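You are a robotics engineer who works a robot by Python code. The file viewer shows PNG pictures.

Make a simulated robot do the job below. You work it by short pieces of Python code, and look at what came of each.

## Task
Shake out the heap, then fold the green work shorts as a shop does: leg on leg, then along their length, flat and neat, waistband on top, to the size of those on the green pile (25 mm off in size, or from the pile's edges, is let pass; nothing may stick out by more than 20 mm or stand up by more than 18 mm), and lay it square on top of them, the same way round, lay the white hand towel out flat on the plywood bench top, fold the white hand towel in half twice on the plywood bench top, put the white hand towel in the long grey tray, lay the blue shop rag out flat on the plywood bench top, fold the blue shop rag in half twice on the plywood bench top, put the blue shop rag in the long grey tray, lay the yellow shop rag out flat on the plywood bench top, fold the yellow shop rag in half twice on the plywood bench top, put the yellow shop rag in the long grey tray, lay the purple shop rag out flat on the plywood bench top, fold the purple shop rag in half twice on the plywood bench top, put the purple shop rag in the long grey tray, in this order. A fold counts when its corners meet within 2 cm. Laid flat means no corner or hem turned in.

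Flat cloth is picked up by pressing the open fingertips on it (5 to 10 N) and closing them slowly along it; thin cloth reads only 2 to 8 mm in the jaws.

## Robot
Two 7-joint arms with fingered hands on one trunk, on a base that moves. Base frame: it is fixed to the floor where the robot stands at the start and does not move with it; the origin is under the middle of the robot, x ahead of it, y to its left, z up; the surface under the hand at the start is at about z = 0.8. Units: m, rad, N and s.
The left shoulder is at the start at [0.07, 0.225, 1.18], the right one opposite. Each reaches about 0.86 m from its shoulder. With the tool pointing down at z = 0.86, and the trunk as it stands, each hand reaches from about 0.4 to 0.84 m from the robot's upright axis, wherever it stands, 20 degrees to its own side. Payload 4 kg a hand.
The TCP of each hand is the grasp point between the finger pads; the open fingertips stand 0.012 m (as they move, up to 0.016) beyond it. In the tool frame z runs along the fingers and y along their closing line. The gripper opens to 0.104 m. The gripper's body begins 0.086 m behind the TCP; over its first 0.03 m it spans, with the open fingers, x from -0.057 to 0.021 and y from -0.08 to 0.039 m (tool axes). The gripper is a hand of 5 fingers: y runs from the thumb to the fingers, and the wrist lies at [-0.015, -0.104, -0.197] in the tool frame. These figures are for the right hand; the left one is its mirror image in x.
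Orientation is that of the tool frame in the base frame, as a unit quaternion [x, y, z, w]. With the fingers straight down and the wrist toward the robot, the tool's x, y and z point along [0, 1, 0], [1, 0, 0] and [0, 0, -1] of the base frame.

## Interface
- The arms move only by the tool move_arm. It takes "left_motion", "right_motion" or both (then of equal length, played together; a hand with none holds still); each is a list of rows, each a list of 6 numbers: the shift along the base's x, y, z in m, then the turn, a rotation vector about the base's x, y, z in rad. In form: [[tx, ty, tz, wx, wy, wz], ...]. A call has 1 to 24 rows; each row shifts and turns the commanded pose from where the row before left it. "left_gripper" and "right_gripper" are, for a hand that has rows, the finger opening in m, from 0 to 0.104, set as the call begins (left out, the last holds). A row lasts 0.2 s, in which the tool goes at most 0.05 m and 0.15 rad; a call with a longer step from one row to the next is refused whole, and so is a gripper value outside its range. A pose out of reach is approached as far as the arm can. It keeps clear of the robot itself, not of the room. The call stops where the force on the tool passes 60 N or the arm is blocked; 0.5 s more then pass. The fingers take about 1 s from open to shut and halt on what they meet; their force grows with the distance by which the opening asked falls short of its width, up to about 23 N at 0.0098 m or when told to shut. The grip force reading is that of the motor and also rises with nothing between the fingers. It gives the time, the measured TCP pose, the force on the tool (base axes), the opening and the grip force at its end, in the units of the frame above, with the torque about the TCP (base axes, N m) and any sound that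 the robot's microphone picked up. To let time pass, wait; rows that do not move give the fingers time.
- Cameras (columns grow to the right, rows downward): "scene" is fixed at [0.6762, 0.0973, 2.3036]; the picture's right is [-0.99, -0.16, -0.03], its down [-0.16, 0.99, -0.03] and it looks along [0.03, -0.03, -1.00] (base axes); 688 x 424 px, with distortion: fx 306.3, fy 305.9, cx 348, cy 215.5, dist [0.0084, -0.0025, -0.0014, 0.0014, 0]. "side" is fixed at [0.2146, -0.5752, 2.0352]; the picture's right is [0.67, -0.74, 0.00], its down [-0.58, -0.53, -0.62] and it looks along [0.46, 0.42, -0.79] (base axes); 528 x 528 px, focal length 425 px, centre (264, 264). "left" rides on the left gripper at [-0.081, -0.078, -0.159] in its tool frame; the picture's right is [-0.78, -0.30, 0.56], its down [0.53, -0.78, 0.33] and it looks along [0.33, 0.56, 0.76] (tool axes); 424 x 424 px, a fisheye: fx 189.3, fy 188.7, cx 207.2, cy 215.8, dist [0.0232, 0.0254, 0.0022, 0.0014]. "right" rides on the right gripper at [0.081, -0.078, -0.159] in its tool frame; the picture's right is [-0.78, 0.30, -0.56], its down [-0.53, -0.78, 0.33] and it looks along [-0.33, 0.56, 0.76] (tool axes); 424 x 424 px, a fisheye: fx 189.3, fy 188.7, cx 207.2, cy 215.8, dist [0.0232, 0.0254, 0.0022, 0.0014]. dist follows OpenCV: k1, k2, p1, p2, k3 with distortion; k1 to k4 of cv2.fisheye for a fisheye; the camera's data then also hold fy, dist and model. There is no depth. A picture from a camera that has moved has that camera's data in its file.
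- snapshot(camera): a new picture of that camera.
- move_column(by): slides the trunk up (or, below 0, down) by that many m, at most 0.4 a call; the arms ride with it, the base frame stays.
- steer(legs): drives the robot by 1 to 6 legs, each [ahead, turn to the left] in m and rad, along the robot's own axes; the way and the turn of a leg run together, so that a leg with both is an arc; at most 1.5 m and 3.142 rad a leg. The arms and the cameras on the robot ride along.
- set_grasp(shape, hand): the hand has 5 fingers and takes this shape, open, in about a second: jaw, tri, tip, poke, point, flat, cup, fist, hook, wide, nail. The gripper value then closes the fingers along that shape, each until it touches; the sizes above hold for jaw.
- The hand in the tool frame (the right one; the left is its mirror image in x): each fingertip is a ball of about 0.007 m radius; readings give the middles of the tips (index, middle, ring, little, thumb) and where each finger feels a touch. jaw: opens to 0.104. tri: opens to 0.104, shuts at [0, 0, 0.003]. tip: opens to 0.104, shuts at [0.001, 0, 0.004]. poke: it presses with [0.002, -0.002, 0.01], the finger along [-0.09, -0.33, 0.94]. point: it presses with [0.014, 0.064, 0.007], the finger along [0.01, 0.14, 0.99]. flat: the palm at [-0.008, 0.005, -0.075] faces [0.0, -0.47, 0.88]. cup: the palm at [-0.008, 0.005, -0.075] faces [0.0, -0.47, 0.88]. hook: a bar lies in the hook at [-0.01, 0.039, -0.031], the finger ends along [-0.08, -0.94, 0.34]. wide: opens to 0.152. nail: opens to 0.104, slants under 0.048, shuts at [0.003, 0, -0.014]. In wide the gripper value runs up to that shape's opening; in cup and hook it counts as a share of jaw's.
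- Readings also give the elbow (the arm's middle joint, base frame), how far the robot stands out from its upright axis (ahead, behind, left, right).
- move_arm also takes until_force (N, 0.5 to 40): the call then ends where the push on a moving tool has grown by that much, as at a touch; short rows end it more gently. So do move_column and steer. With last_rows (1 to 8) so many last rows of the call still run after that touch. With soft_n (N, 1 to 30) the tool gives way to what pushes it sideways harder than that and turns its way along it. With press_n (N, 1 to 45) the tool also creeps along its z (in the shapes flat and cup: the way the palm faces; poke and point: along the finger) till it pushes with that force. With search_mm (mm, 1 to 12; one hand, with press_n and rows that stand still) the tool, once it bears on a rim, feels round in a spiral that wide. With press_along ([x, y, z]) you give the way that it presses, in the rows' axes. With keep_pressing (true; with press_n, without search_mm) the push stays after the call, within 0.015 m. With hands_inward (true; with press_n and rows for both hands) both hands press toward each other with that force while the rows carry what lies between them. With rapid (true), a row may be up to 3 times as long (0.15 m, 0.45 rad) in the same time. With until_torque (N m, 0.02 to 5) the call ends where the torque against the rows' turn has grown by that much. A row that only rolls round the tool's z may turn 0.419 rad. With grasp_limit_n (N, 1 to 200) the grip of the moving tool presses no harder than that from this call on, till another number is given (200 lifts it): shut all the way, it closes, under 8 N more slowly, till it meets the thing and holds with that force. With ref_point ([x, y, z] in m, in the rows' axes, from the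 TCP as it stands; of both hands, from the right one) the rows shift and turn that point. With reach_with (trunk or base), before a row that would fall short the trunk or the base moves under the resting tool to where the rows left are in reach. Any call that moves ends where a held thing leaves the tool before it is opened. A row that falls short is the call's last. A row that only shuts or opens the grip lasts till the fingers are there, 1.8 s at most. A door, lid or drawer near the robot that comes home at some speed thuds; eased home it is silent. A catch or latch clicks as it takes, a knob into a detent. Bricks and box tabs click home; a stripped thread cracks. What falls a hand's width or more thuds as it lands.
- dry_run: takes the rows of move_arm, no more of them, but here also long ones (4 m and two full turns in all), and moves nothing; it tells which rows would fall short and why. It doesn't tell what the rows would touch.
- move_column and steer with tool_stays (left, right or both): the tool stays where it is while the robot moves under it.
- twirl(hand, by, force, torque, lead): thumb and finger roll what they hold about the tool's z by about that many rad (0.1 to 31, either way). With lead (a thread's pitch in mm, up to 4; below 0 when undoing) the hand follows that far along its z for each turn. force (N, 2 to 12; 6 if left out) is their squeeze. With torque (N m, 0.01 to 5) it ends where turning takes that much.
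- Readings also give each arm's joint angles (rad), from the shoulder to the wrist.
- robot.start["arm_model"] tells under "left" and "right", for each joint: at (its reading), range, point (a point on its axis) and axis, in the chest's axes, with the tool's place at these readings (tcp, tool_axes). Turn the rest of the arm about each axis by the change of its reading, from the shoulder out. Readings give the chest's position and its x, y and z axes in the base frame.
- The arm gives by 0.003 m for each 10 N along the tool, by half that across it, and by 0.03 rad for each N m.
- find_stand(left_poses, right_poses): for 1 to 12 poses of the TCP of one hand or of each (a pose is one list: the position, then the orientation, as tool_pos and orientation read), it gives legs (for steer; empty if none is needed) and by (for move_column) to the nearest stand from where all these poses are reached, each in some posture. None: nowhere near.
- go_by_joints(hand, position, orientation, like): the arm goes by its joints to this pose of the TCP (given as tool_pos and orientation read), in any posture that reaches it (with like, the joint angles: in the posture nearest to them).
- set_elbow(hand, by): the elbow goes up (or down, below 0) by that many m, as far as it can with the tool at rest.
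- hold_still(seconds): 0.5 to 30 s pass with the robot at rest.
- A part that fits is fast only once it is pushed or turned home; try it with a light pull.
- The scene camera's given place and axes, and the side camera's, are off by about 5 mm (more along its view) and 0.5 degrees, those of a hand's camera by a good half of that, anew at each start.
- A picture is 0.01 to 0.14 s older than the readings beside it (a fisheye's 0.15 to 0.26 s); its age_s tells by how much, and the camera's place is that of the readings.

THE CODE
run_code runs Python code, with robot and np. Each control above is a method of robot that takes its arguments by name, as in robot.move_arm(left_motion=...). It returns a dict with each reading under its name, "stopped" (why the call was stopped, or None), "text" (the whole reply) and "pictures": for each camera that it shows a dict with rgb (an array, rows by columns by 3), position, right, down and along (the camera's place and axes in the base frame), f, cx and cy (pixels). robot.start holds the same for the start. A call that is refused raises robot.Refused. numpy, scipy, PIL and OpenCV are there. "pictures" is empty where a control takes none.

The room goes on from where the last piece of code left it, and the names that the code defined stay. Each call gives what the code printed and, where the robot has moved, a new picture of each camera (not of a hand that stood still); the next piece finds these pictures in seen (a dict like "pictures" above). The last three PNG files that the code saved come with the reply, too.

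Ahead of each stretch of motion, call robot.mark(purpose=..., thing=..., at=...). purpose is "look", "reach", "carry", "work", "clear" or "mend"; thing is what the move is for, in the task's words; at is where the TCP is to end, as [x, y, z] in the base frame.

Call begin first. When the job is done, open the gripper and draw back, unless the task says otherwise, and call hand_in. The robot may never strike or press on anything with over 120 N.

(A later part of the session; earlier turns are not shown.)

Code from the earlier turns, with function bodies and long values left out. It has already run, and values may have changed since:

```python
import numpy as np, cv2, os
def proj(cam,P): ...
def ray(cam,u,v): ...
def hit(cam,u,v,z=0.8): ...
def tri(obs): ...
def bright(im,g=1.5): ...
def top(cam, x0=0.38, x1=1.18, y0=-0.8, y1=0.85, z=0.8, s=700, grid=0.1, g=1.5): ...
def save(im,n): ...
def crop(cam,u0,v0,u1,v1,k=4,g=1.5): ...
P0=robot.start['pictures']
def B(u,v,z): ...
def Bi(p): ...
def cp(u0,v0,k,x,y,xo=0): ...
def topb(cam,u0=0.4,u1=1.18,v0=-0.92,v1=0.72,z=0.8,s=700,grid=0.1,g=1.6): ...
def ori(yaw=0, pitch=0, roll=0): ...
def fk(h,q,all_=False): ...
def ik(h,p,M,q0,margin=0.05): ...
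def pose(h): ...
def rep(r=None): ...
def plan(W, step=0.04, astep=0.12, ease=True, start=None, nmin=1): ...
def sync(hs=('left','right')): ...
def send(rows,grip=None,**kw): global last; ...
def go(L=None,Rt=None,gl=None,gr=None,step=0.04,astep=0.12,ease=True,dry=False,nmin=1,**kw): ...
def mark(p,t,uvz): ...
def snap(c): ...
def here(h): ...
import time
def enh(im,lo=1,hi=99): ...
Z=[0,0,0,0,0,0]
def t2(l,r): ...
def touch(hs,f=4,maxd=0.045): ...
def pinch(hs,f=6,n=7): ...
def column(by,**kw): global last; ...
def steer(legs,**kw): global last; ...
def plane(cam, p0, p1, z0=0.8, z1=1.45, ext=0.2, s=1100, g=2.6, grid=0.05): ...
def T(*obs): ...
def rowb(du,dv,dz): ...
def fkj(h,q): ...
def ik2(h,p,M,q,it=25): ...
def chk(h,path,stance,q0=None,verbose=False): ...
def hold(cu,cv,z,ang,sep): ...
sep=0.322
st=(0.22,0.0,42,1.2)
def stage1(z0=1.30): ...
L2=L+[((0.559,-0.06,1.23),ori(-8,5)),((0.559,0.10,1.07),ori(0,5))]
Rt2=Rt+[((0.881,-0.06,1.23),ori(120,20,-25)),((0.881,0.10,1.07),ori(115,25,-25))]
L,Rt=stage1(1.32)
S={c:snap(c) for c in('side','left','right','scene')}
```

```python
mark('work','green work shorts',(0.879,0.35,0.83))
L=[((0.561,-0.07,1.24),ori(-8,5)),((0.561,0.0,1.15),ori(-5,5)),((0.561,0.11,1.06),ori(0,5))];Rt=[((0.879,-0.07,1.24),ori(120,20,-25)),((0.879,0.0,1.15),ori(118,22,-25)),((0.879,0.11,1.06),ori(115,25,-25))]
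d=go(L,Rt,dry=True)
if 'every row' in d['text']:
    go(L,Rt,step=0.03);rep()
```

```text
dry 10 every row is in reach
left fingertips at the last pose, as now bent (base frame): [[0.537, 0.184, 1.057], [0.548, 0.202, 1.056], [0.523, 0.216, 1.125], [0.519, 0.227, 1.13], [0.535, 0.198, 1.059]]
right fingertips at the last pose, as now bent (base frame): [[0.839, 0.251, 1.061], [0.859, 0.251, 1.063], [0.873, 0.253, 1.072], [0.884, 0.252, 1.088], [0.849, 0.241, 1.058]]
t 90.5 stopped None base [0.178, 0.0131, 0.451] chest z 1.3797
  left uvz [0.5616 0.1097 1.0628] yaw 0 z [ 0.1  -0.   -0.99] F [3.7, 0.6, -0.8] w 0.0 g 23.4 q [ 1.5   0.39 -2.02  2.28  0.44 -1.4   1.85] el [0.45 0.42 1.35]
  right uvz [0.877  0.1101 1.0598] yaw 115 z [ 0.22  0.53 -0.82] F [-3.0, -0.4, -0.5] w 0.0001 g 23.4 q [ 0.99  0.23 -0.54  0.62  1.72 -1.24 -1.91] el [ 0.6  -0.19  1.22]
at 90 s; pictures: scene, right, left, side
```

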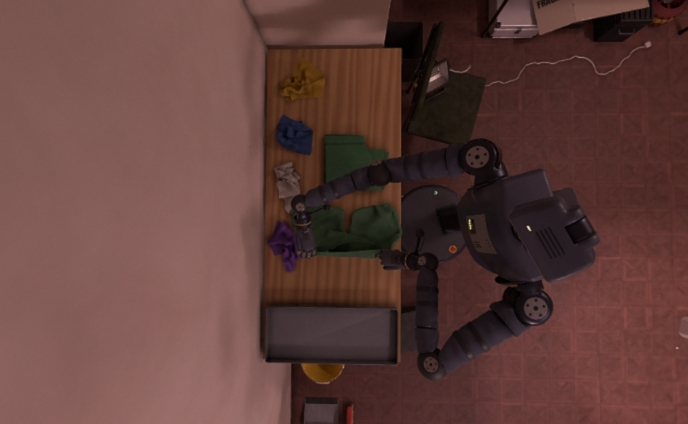

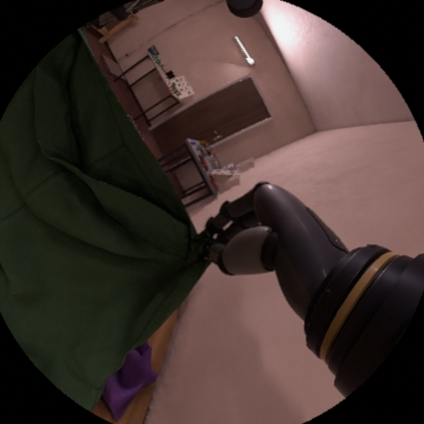

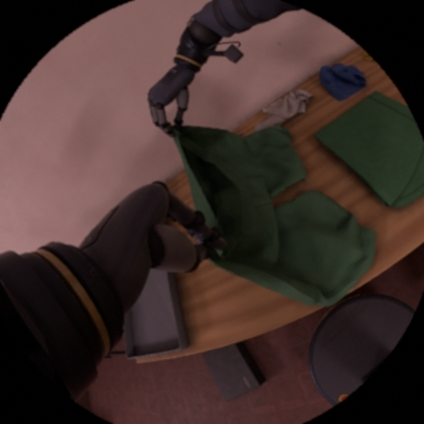

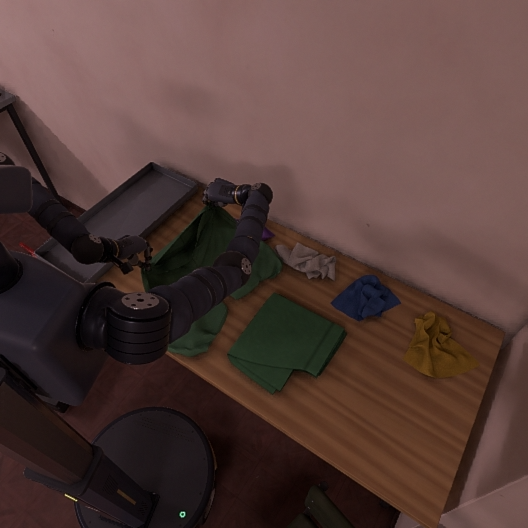

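```python
steer([[0.04,np.radians(26)]],tool_stays='both');rep()
column(-0.19,tool_stays='both');rep()
L=[((0.561,0.24,0.93),ori(10,3)),((0.561,0.345,0.835),ori(15,0))];Rt=[((0.879,0.24,0.93),ori(115,20,-22)),((0.879,0.345,0.835),ori(112,15,-18))]
d=go(L,Rt,dry=True)
if 'every row' in d['text']:
    go(L,Rt,step=0.03);rep()
```

```text
base uv [0.214 0.005] heading 43.4 None
t 95.5 stopped None base [0.2111, 0.0374, 0.907] chest z 1.3803
  left uvz [0.5618 0.1117 1.0629] yaw 0 z [ 0.09  0.   -1.  ] F [4.1, 1.1, -0.9] w 0.0 g 23.2 q [ 1.47 -0.06 -1.96  2.05  0.52 -1.26  1.66] el [0.37 0.42 1.34]
  right uvz [0.8777 0.114  1.061 ] yaw 115 z [ 0.22  0.53 -0.82] F [-4.1, -1.7, -0.7] w 0.0001 g 23.3 q [ 0.18  0.9  -0.06  1.43  1.96 -1.03 -1.68] el [ 0.64 -0.26  1.18]
t 98.9 stopped None base [0.2111, 0.0374, 0.907] chest z 1.1925
  left uvz [0.5609 0.1119 1.0619] yaw 0 z [ 0.1  0.  -1. ] F [3.6, 0.1, -0.4] w 0.0 g 23.1 q [ 1.8   0.   -1.52  2.13  1.05 -1.39  1.48] el [0.36 0.42 1.27]
  right uvz [0.877  0.1143 1.062 ] yaw 115 z [ 0.22  0.53 -0.82] F [-3.6, -0.1, -1.0] w 0.0001 g 23.1 q [ 0.42  1.14 -0.06  1.62  1.99 -1.12 -1.27] el [ 0.68 -0.27  1.07]
dry 10 every row is in reach
left fingertips at the last pose, as now bent (base frame): [[0.506, 0.416, 0.832], [0.512, 0.437, 0.83], [0.49, 0.446, 0.901], [0.483, 0.456, 0.906], [0.501, 0.43, 0.834]]
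right fingertips at the last pose, as now bent (base frame): [[0.806, 0.483, 0.831], [0.827, 0.482, 0.834], [0.84, 0.486, 0.842], [0.851, 0.489, 0.858], [0.815, 0.472, 0.831]]
t 101.8 stopped None base [0.2111, 0.0374, 0.907] chest z 1.1881
  left uvz [0.5619 0.3428 0.8378] yaw 15 z [ 0.01 -0.01 -1.  ] F [4.2, 0.1, 0.8] w 0.0 g 23.4 q [ 1.44  0.47 -1.94  1.94  0.62 -0.97  1.36] el [0.23 0.52 1.14]
  right uvz [0.8781 0.3459 0.8332] yaw 112 z [ 0.19  0.35 -0.92] F [-4.0, -1.2, -0.3] w 0.0001 g 23.1 q [ 0.85  0.45 -0.58  0.91  1.48 -0.96 -1.4 ] el [ 0.68 -0.04  1.  ]
at 102 s; pictures: scene, right, left, side
```

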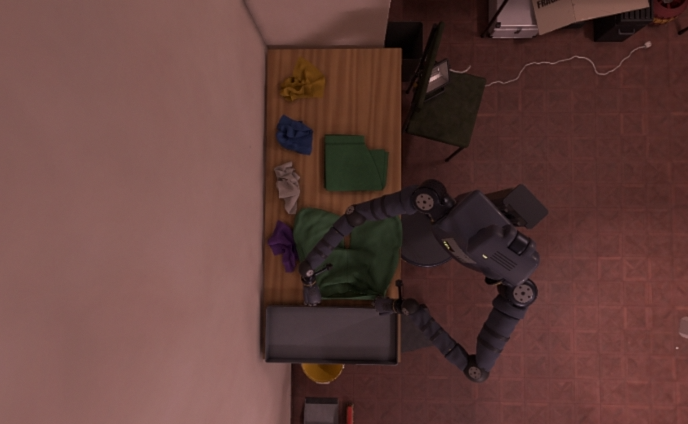

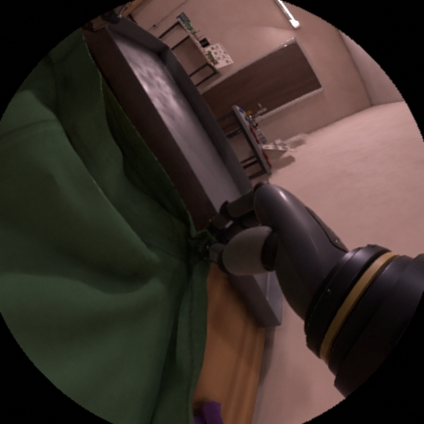

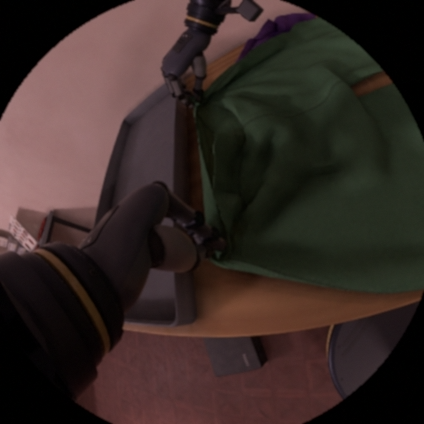

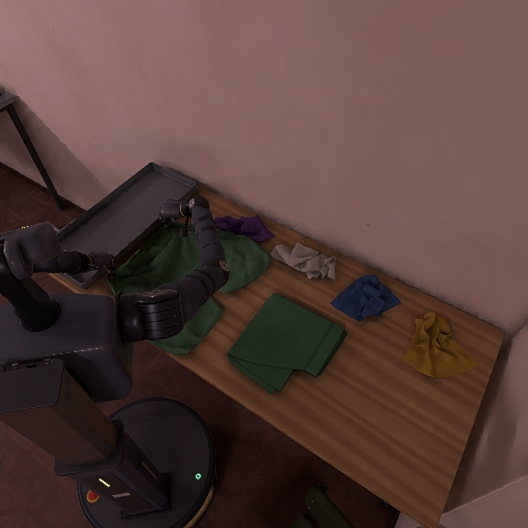

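```python
S=dict(seen)
def views(S,u0,u1,v0,v1,cams=('scene','side'),z=0.805,s=1000,g=2.6,grid=0.05,name='a'):
    im=np.hstack([topb(S[c],u0,u1,v0,v1,z=z,s=s,g=g,grid=grid) for c in cams]);save(im,name);return im
views(S,0.40,1.1,-0.22,0.45,('scene','left'),s=1100)
```

```text
at 102 s; pictures: a.png
```

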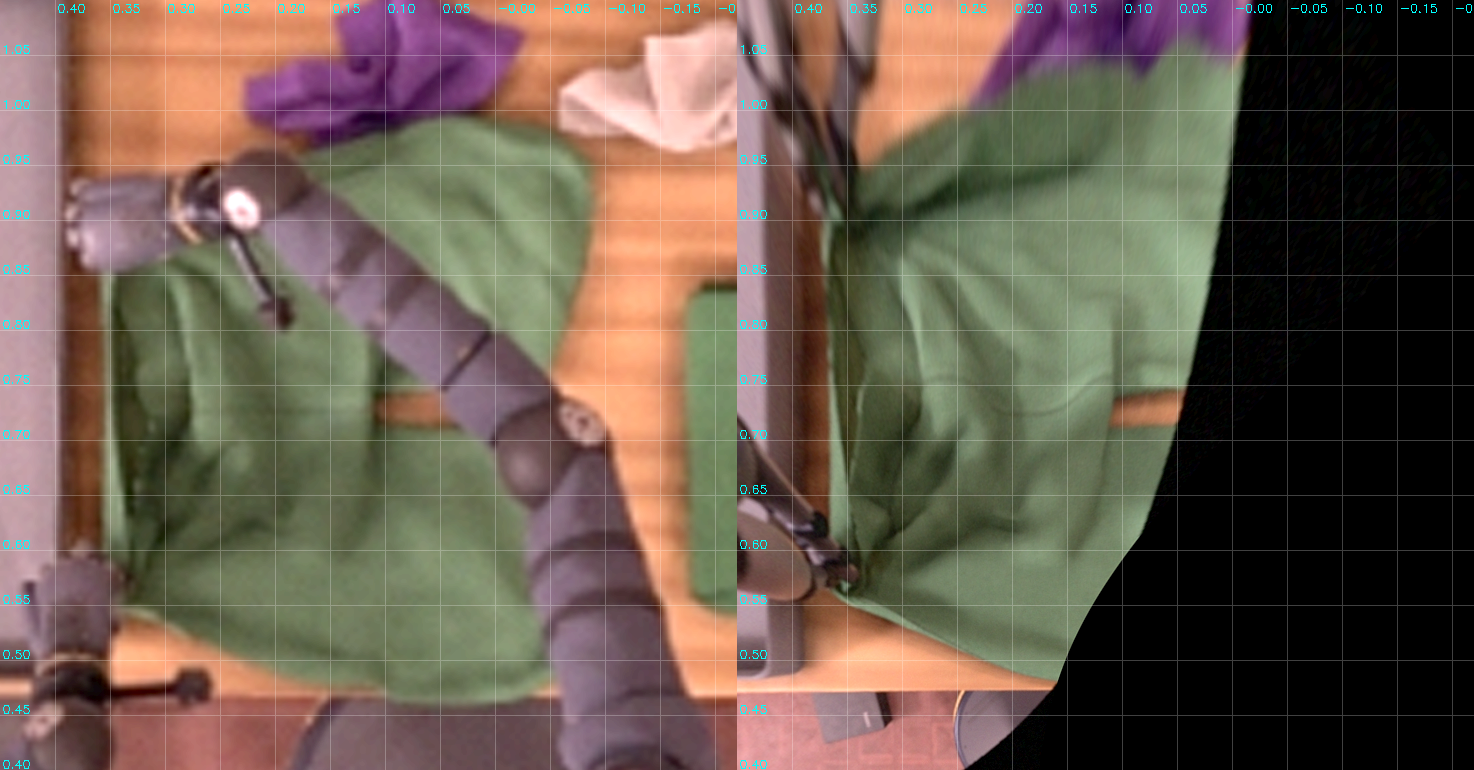

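```python
mark('clear','green work shorts',(0.86,0.33,0.95))
go([((0.561,0.35,0.828),ori(15))],[((0.879,0.35,0.828),None)],step=0.02)
send({'left':[Z]*3,'right':[Z]*3},{'left':0.035,'right':0.035})
go([((0.555,0.355,0.88),ori(15)),((0.52,0.50,0.98),ori(20))],[((0.88,0.345,0.88),None),((0.78,0.22,0.98),ori(75))],step=0.035);rep()
S={c:snap(c) for c in('side','left','right','scene')}
views(S,0.40,1.1,-0.22,0.45,('scene','right'),s=1100)
```

```text
t 106.3 stopped None base [0.2111, 0.0374, 0.907] chest z 1.1904
  left uvz [0.5206 0.4998 0.9784] yaw 20 z [-0.  0. -1.] F [0.2, -0.3, 0.2] w 0.0353 g 0.1 q [ 1.8   0.83 -1.9   1.92  1.18 -0.88  0.86] el [0.12 0.54 1.24]
  right uvz [0.7816 0.2189 0.9792] yaw 75 z [-0.  0. -1.] F [0.9, -0.5, 0.3] w 0.0344 g 0.0 q [ 0.84  0.88 -0.63  1.86  1.12 -1.35  0.13] el [ 0.72 -0.17  1.06]
at 106 s; pictures: scene, right, left, side, a.png
```

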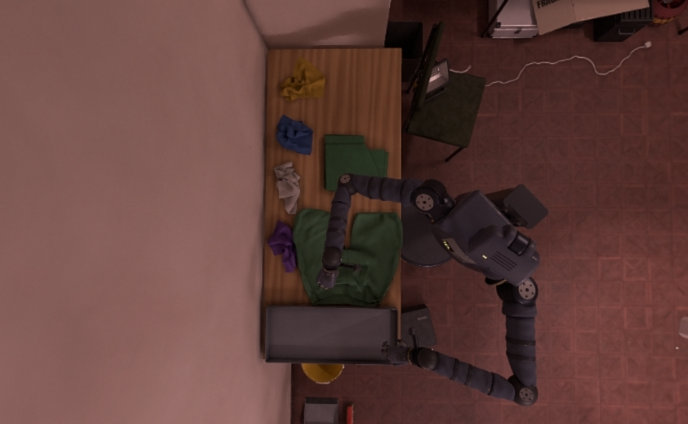

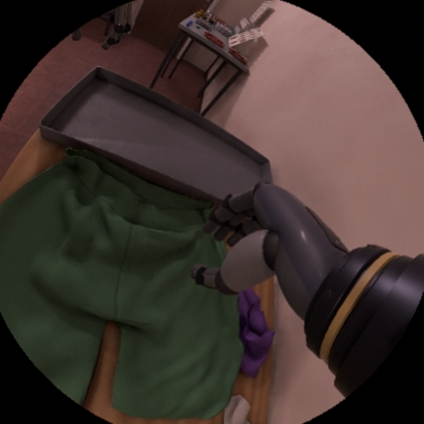

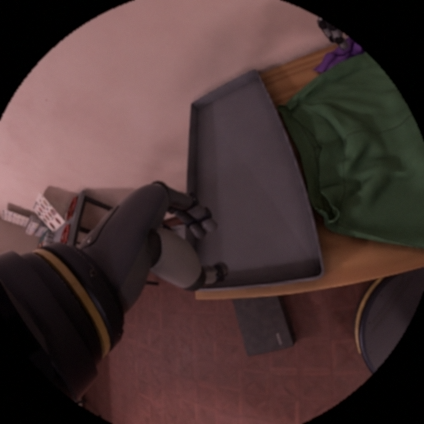

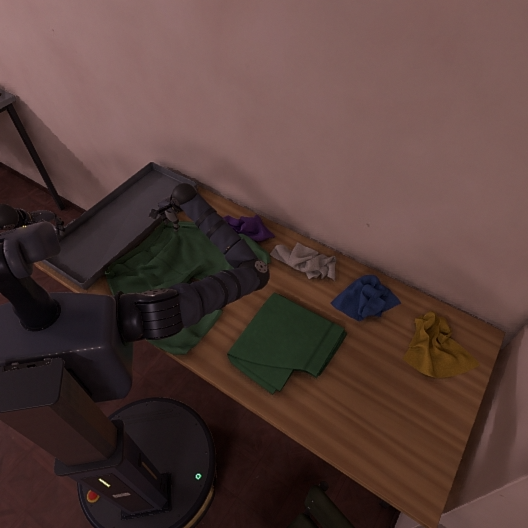

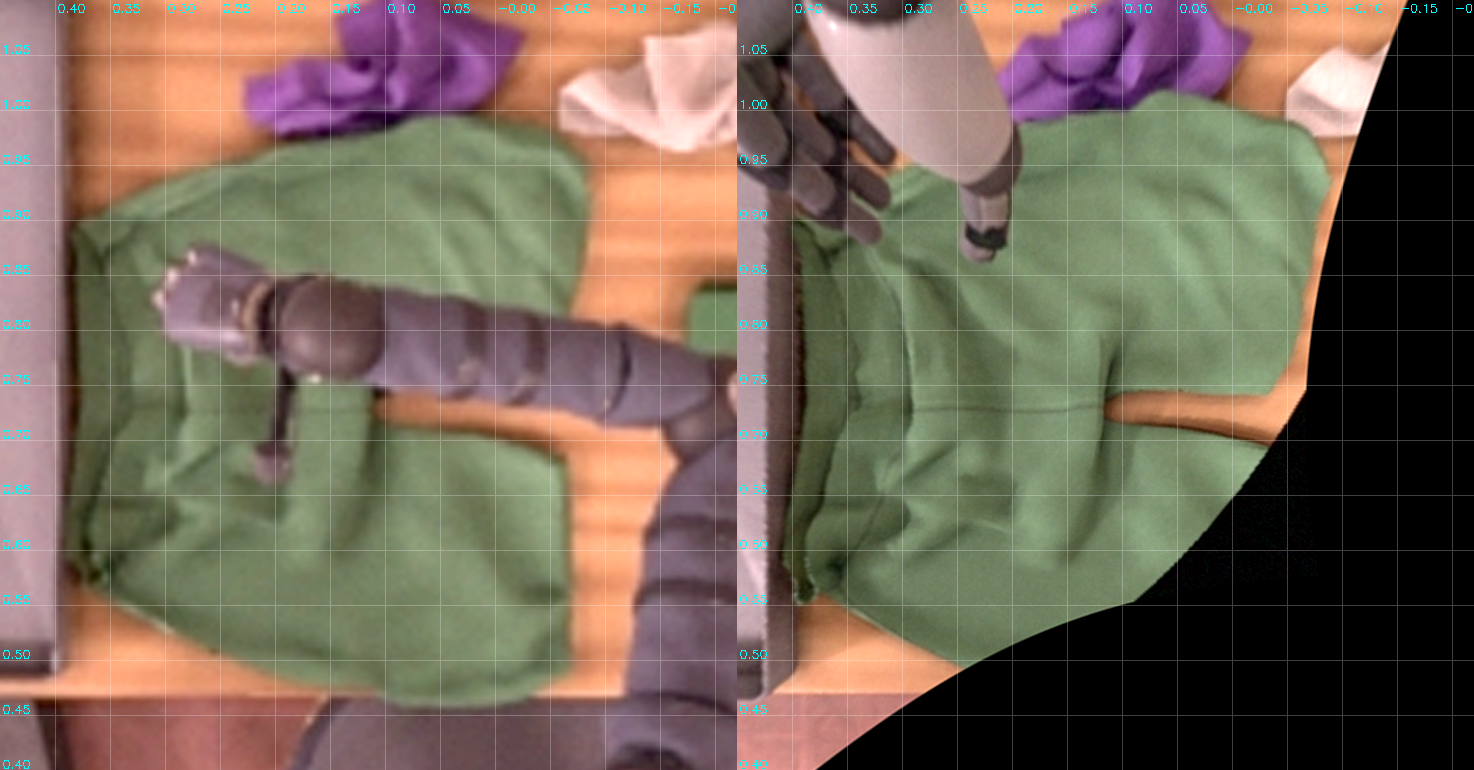

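```python
save(crop(S['right'],0,130,260,424,4,3),'a');save(crop(S['left'],260,40,424,260,5,3),'b')
```

```text
at 106 s; pictures: a.png, b.png
```

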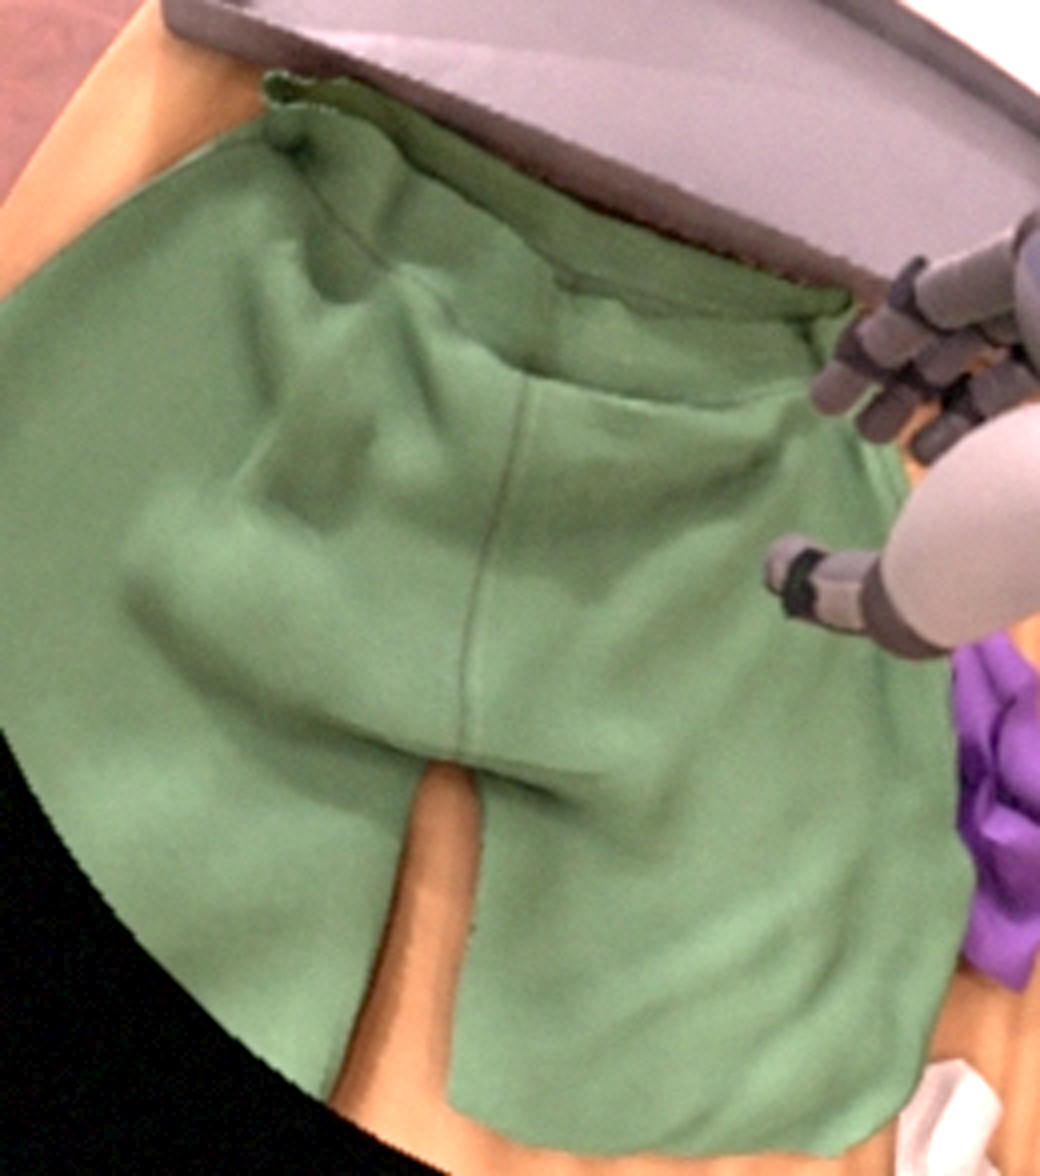

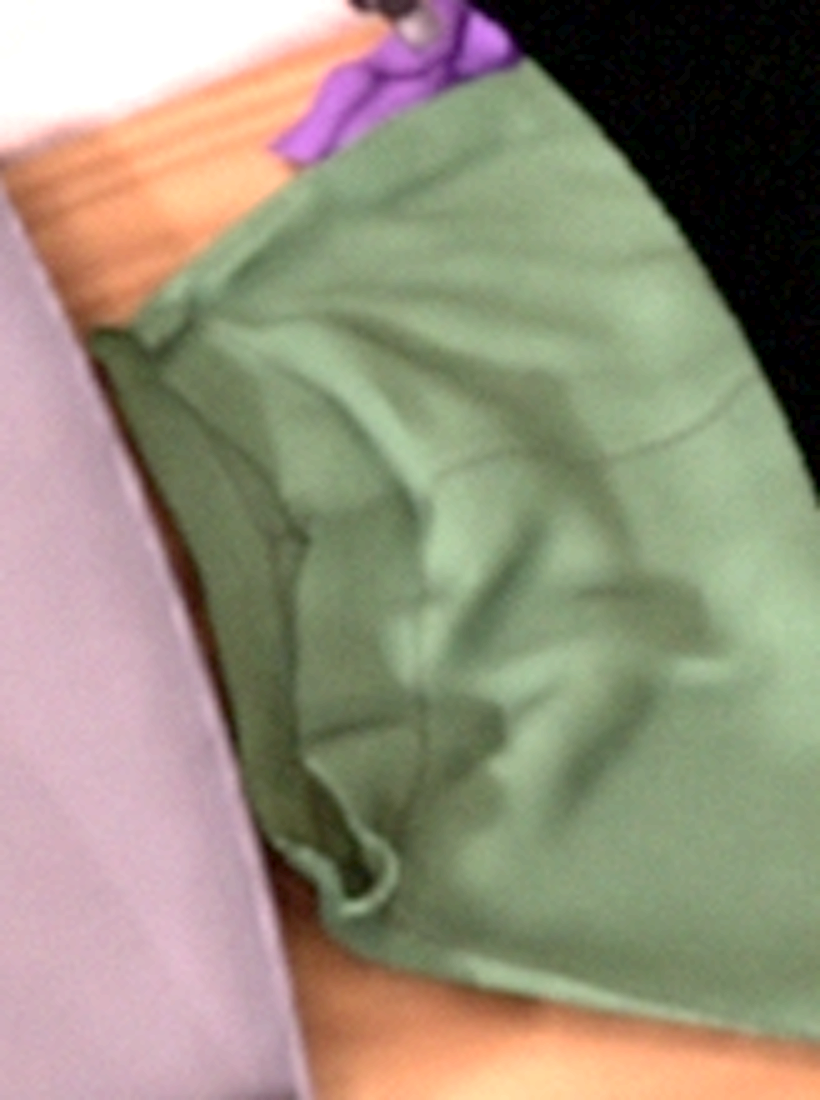

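```python
def tt(r,l): return T((S['right'],*cp(0,130,4,*r)),(S['left'],*cp(260,40,5,*l)))
print('ridge/seam',tt((527,372),(425,490)))
print('top wb edge at seam',tt((550,270),(303,530)))
print('near corner top',tt((268,85),(345,912)))
print('far corner',tt((850,295),(95,335)))
print('ripple',tt((235,500),(715,662)))
print('crotch',tt((455,762),(815,355)))
print('ridge near',tt((390,272),(425,690)))
```

```text
ridge/seam (array([0.7256, 0.2862, 0.8204]), array([0.0016, 0.0016]))
top wb edge at seam (array([0.7235, 0.3388, 0.8206]), array([0.0025, 0.0025]))
near corner top (array([0.5668, 0.3713, 0.8317]), array([0.0025, 0.0025]))
far corner (array([0.8884, 0.3886, 0.8204]), array([0.0001, 0.0001]))
ripple (array([0.6252, 0.2034, 0.8049]), array([0.0072, 0.0072]))
crotch (array([0.724 , 0.1205, 0.838 ]), array([0.0015, 0.0015]))
ridge near (array([0.6514, 0.3169, 0.8033]), array([0.0005, 0.0005]))
at 106 s; pictures: none, as the robot has not moved
```

```python
mark('work','green work shorts',(0.715,0.362,0.832))
go(Rt=[((0.72,0.305,0.88),ori(88)),((0.715,0.315,0.8185),ori(90))],gr=0.05,step=0.03);rep()
send({'right':[Z]*5},{'right':0.0});rep()
go(Rt=[((0.715,0.33,0.832),None),((0.715,0.362,0.832),None)],step=0.012);rep()
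S={c:snap(c) for c in('left','right','scene')}
views(S,0.40,1.1,-0.22,0.45,('scene','left'),s=1100)
```

```text
t 108.4 stopped None base [0.2111, 0.0374, 0.907] chest z 1.1907
  left uvz [0.5205 0.4998 0.9787] yaw 20 z [-0.  0. -1.] F [0.7, 0.2, -0.2] w 0.0353 g 0.1 q [ 1.8   0.83 -1.9   1.92  1.18 -0.88  0.86] el [0.12 0.54 1.24]
  right uvz [0.7159 0.3139 0.8154] yaw 90 z [-0.   -0.01 -1.  ] F [-0.4, -0.1, 0.2] w 0.0484 g 0.1 q [ 0.72  0.57 -0.85  1.57  0.96 -1.07 -0.14] el [ 0.68 -0.09  0.99]
t 109.9 stopped None base [0.2111, 0.0374, 0.907] chest z 1.1907
  left uvz [0.5205 0.4998 0.9787] yaw 20 z [-0.  0. -1.] F [-0.5, -0.2, 0.2] w 0.0353 g 0.1 q [ 1.8   0.83 -1.9   1.92  1.18 -0.88  0.86] el [0.12 0.54 1.24]
  right uvz [0.7157 0.3139 0.8157] yaw 90 z [-0.   -0.01 -1.  ] F [-0.4, 0.6, 0.7] w 0.0039 g 0.0 q [ 0.72  0.57 -0.85  1.58  0.96 -1.07 -0.14] el [ 0.68 -0.09  0.99]
t 111.5 stopped None base [0.2111, 0.0374, 0.907] chest z 1.1907
  left uvz [0.5206 0.4999 0.9786] yaw 20 z [-0.  0. -1.] F [0.5, 0.1, -1.1] w 0.0353 g 0.0 q [ 1.8   0.83 -1.9   1.92  1.18 -0.88  0.86] el [0.12 0.54 1.24]
  right uvz [0.7152 0.3616 0.8295] yaw 90 z [-0.  0. -1.] F [1.3, -0.7, 0.1] w 0.0 g 22.9 q [ 0.81  0.45 -0.87  1.44  0.95 -1.09 -0.15] el [ 0.68 -0.04  0.99]
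at 112 s; pictures: scene, right, side, a.png
```

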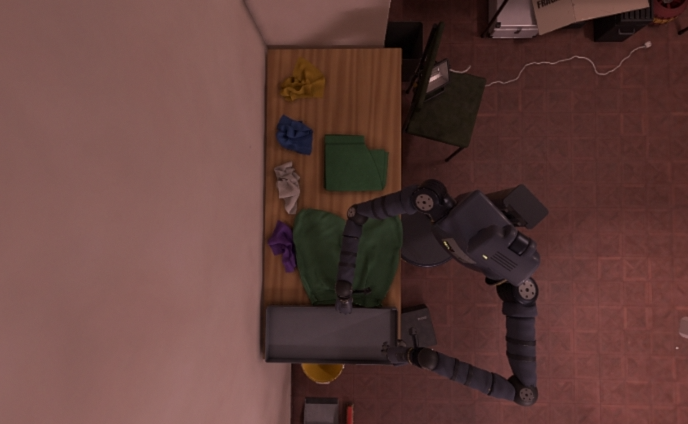

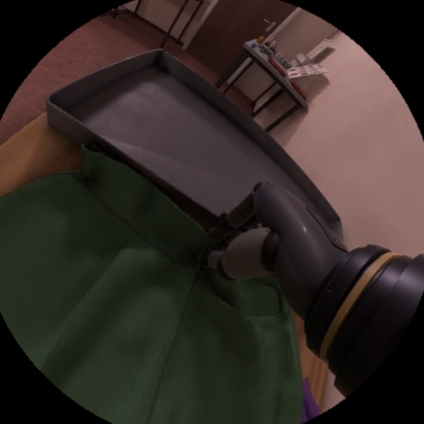

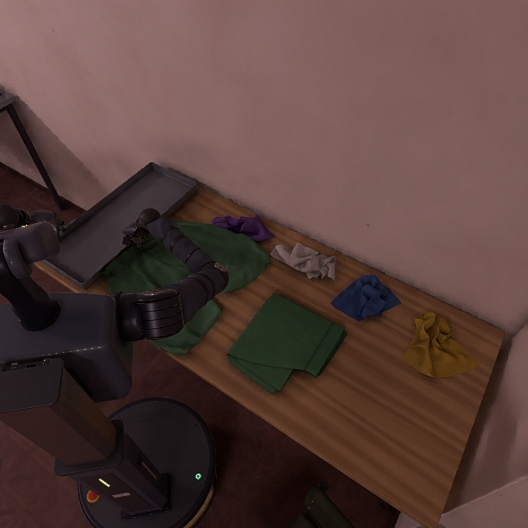

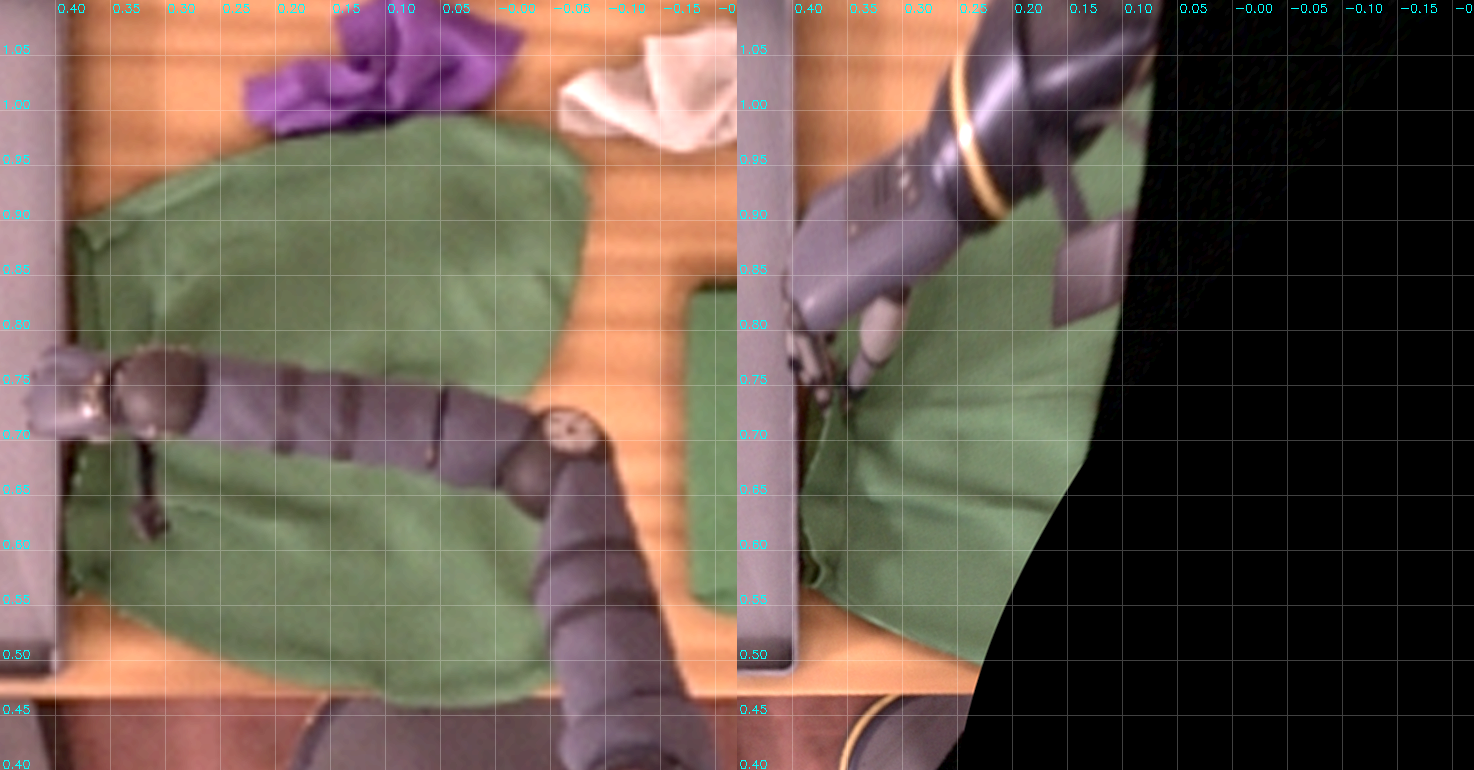

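```python
mark('clear','green work shorts',(0.76,0.28,0.95))
send({'right':[Z]*3},{'right':0.025})
go(Rt=[((0.715,0.362,0.88),None),((0.76,0.28,0.97),ori(75))],step=0.035)
mark('reach','green work shorts',(0.82,-0.08,0.97))
steer([[0.0,np.radians(-33)]]);rep()
S={c:snap(c) for c in('left','right','scene','side')}
views(S,0.40,1.1,-0.22,0.45,('scene','left'),s=1100);views(S,0.40,1.1,-0.22,0.45,('side','right'),s=1100,name='b')
```

```text
base uv [0.216 0.008] heading 10.5 None
t 117.2 stopped None base [0.2125, 0.04, 0.333] chest z 1.1893
  left uvz [0.739  0.2537 0.9794] yaw -13 z [ 0.  0. -1.] F [0.1, 0.2, 0.2] w 0.0353 g 0.0 q [ 1.8   0.83 -1.9   1.92  1.18 -0.89  0.86] el [0.43 0.51 1.24]
  right uvz [ 0.8201 -0.0601  0.9678] yaw 42 z [-0.  0. -1.] F [0.1, -0.5, -0.8] w 0.0254 g 0.0 q [ 0.9   0.7  -0.71  1.78  1.   -1.38  0.19] el [ 0.57 -0.36  1.04]
at 117 s; pictures: scene, right, left, side, a.png, b.png
```

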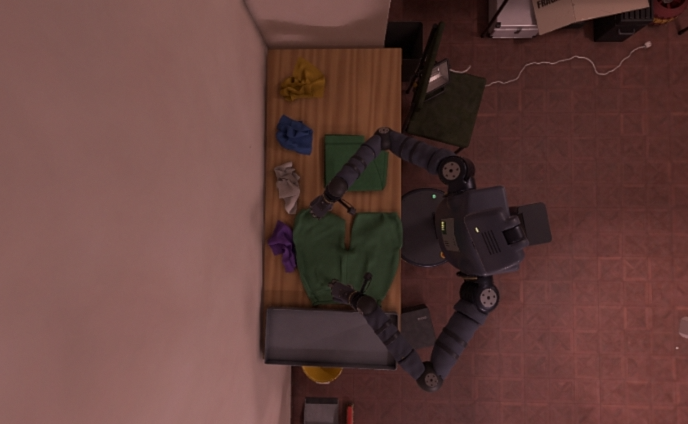

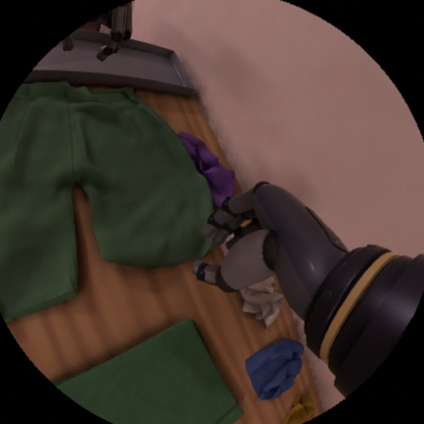

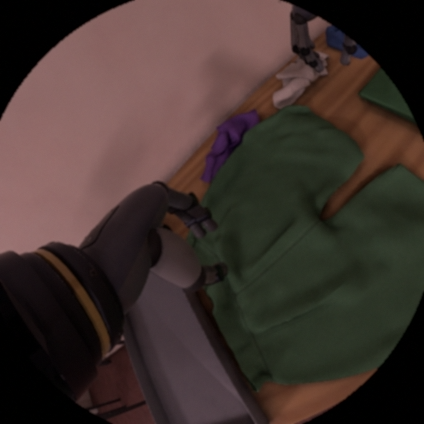

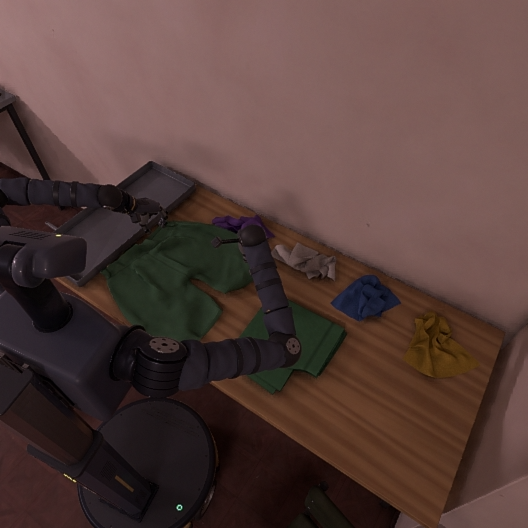

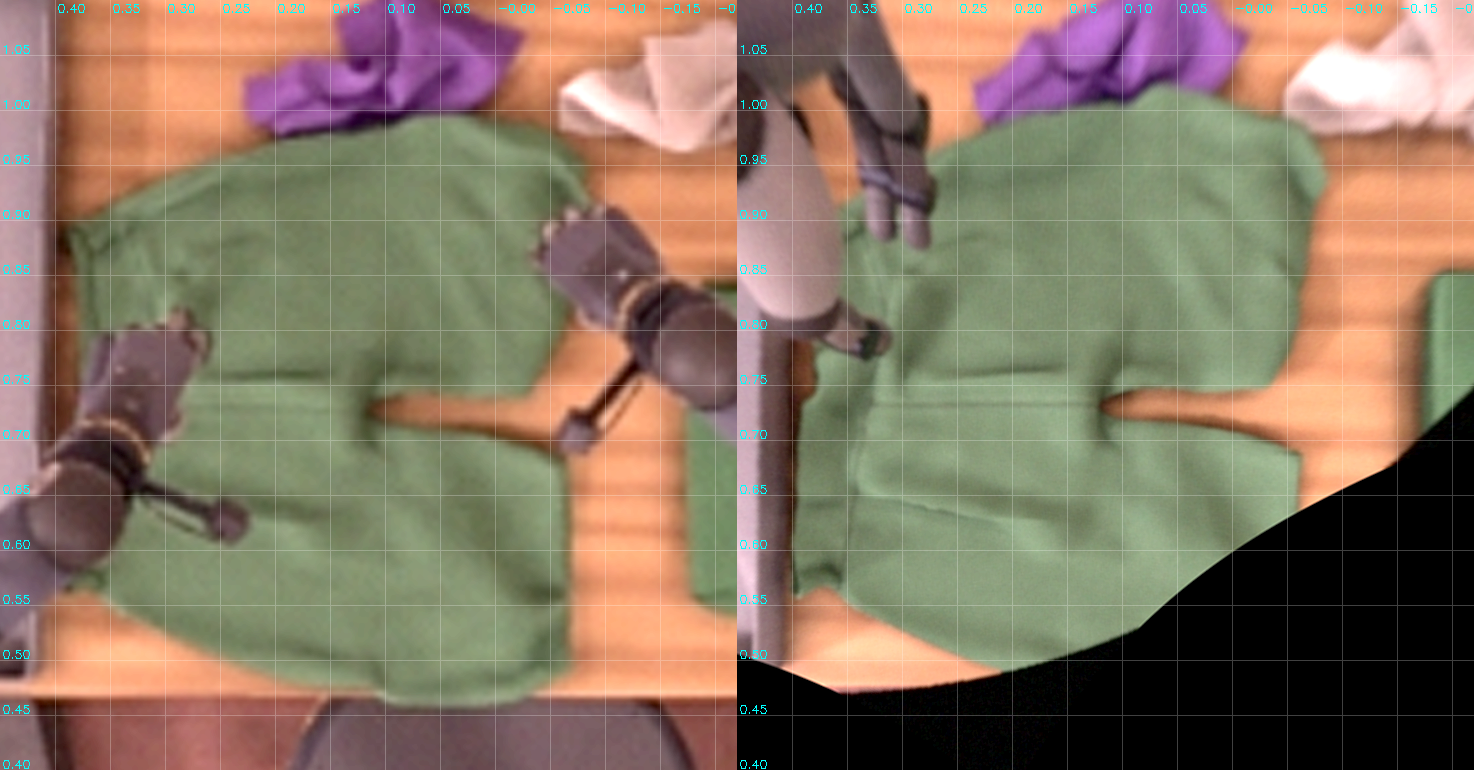

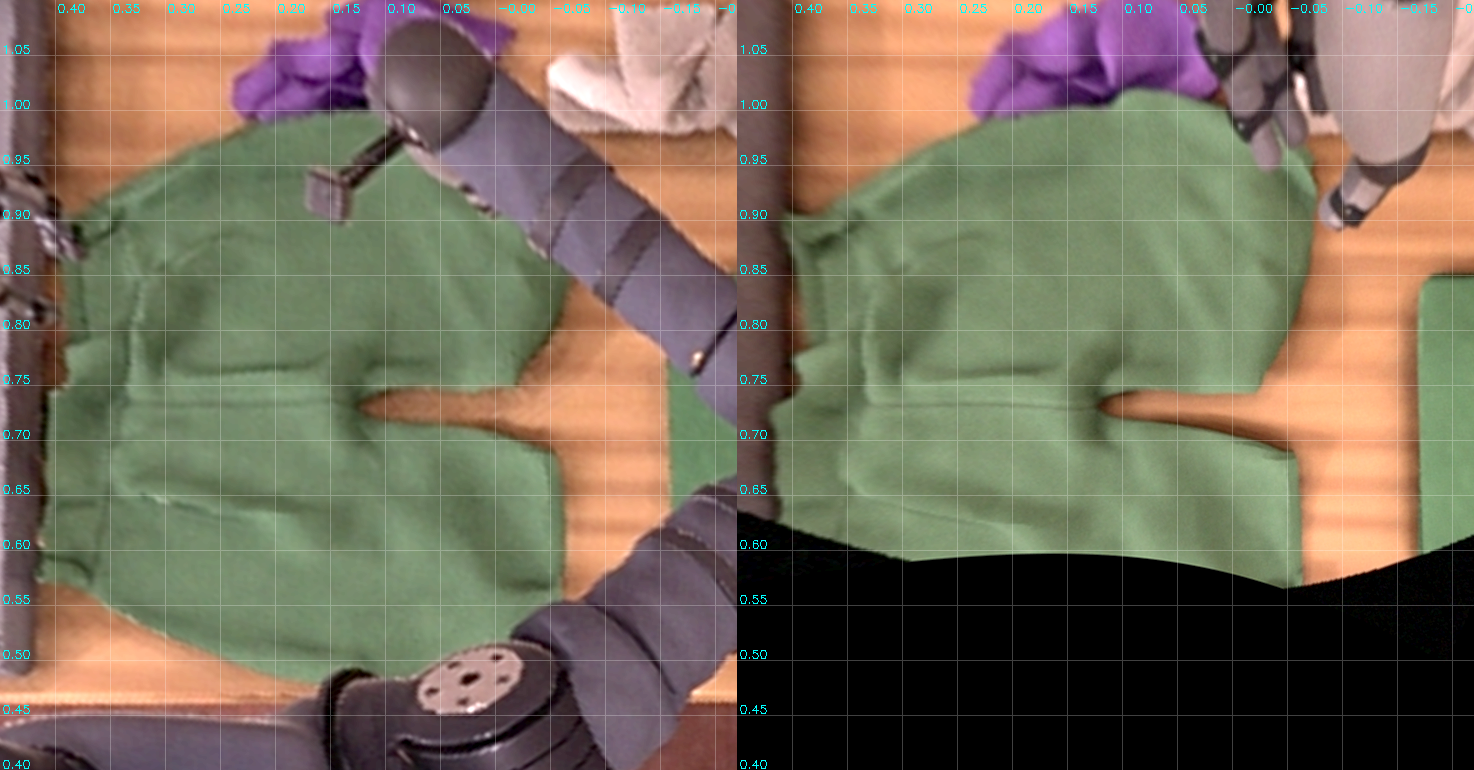

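```python
save(np.hstack([topb(c,0.44,1.16,0.3,0.75,z=0.84,s=900,g=2.2,grid=0.05) for c in (P0['scene'],S['scene'])]),'a')
for yr,yl in ((0,0),(30,-20),(60,-20)):
    go([((0.58,0.36,0.90),ori(yl)),((0.58,0.36,0.815),ori(yl)),((0.55,0.36,0.815),ori(yl))],[((0.51,-0.04,0.90),ori(yr)),((0.51,-0.04,0.815),ori(yr)),((0.475,-0.04,0.815),ori(yr))],dry=True)
```

```text
dry 16 right hand would fall short: row 6, 7, 8, 9, 10 (row 6: joint 4 at its end (1 is at the shoulder); short by 0.032 m and 0.07 rad; the last pose is in reach with the trunk moved by 0.05 m; with reach_with the robot looks for a place from which the rows are in reach)
left fingertips at the last pose, as now bent (base frame): [[0.515, 0.434, 0.811], [0.514, 0.45, 0.811], [0.479, 0.462, 0.87], [0.477, 0.472, 0.877], [0.464, 0.434, 0.812]]
right fingertips at the last pose, as now bent (base frame): [[0.496, 0.039, 0.811], [0.498, 0.023, 0.811], [0.501, 0.006, 0.815], [0.505, -0.009, 0.827], [0.456, 0.027, 0.812]]
dry 16 right hand would fall short: row 6, 7, 8, 9, 10 (row 6: joint 4 at its end (1 is at the shoulder); short by 0.023 m and 0.017 rad; the last pose is in reach with the trunk moved by 0.05 m; with reach_with the robot looks for a place from which the rows are in reach)
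left fingertips at the last pose, as now bent (base frame): [[0.512, 0.425, 0.811], [0.516, 0.441, 0.811], [0.488, 0.464, 0.87], [0.489, 0.475, 0.877], [0.464, 0.443, 0.812]]
right fingertips at the last pose, as now bent (base frame): [[0.489, 0.048, 0.811], [0.499, 0.034, 0.811], [0.51, 0.021, 0.815], [0.521, 0.011, 0.827], [0.46, 0.017, 0.812]]
dry 16 right hand would fall short: row 6, 7, 8, 9, 10 (row 6: joint 4 at its end (1 is at the shoulder); short by 0.007 m and 0.0 rad; the last pose is in reach with the trunk moved by 0.05 m; with reach_with the robot looks for a place from which the rows are in reach)
left fingertips at the last pose, as now bent (base frame): [[0.512, 0.425, 0.811], [0.516, 0.441, 0.811], [0.488, 0.464, 0.87], [0.489, 0.475, 0.877], [0.464, 0.443, 0.812]]
right fingertips at the last pose, as now bent (base frame): [[0.478, 0.051, 0.811], [0.494, 0.045, 0.811], [0.51, 0.039, 0.815], [0.525, 0.035, 0.827], [0.469, 0.011, 0.812]]
at 117 s; pictures: scene, side, a.png
```

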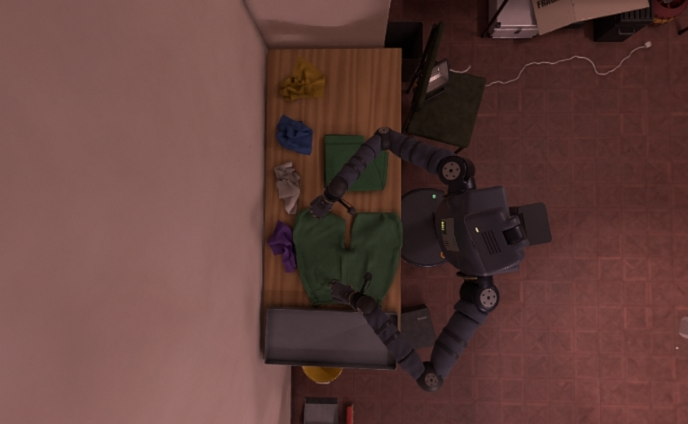

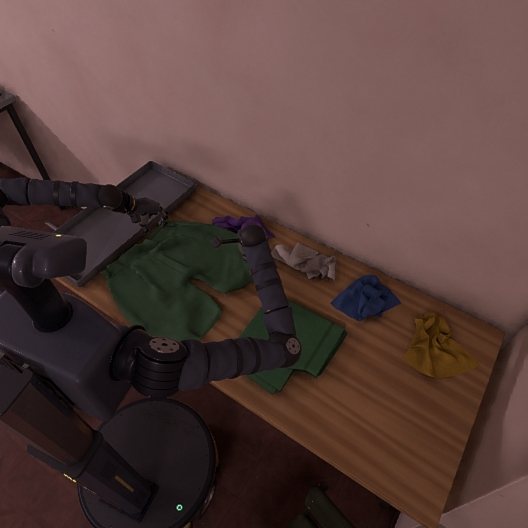

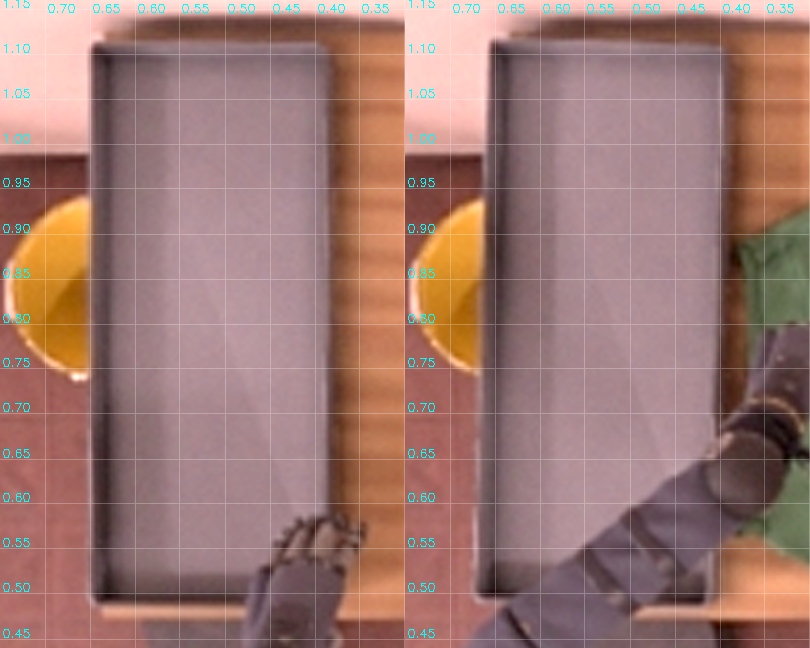

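```python
mark('work','green work shorts',(0.478,-0.04,0.815))
column(0.06)
L=[((0.60,0.345,0.90),ori(-20)),((0.592,0.35,0.835),ori(-20))];Rt=[((0.53,-0.035,0.90),ori(55)),((0.515,-0.035,0.835),ori(55))]
d=go(L+[((0.56,0.355,0.815),None)],Rt+[((0.478,-0.04,0.815),None)],dry=True)
if 'every row' in d['text']:
    go(L,Rt,gl=0.012,gr=0.012);rep()
    S={c:snap(c) for c in('left','right')}
    save(np.hstack([crop(S['left'],170,120,390,340,3,3),crop(S['right'],40,120,260,340,3,3)]),'a')
```

```text
dry 13 right hand would fall short: row 7, 8 (row 7: joint 4 at its end (1 is at the shoulder); short by 0.011 m and 0.0 rad; another posture of the arm reaches the last pose; with reach_with the robot looks for a place from which the rows are in reach)
left fingertips at the last pose, as now bent (base frame): [[0.522, 0.422, 0.812], [0.527, 0.437, 0.812], [0.499, 0.461, 0.871], [0.5, 0.472, 0.878], [0.475, 0.44, 0.813]]
right fingertips at the last pose, as now bent (base frame): [[0.482, 0.053, 0.811], [0.497, 0.045, 0.811], [0.513, 0.037, 0.815], [0.527, 0.033, 0.827], [0.469, 0.013, 0.812]]
at 119 s; pictures: scene, right, left, side
```

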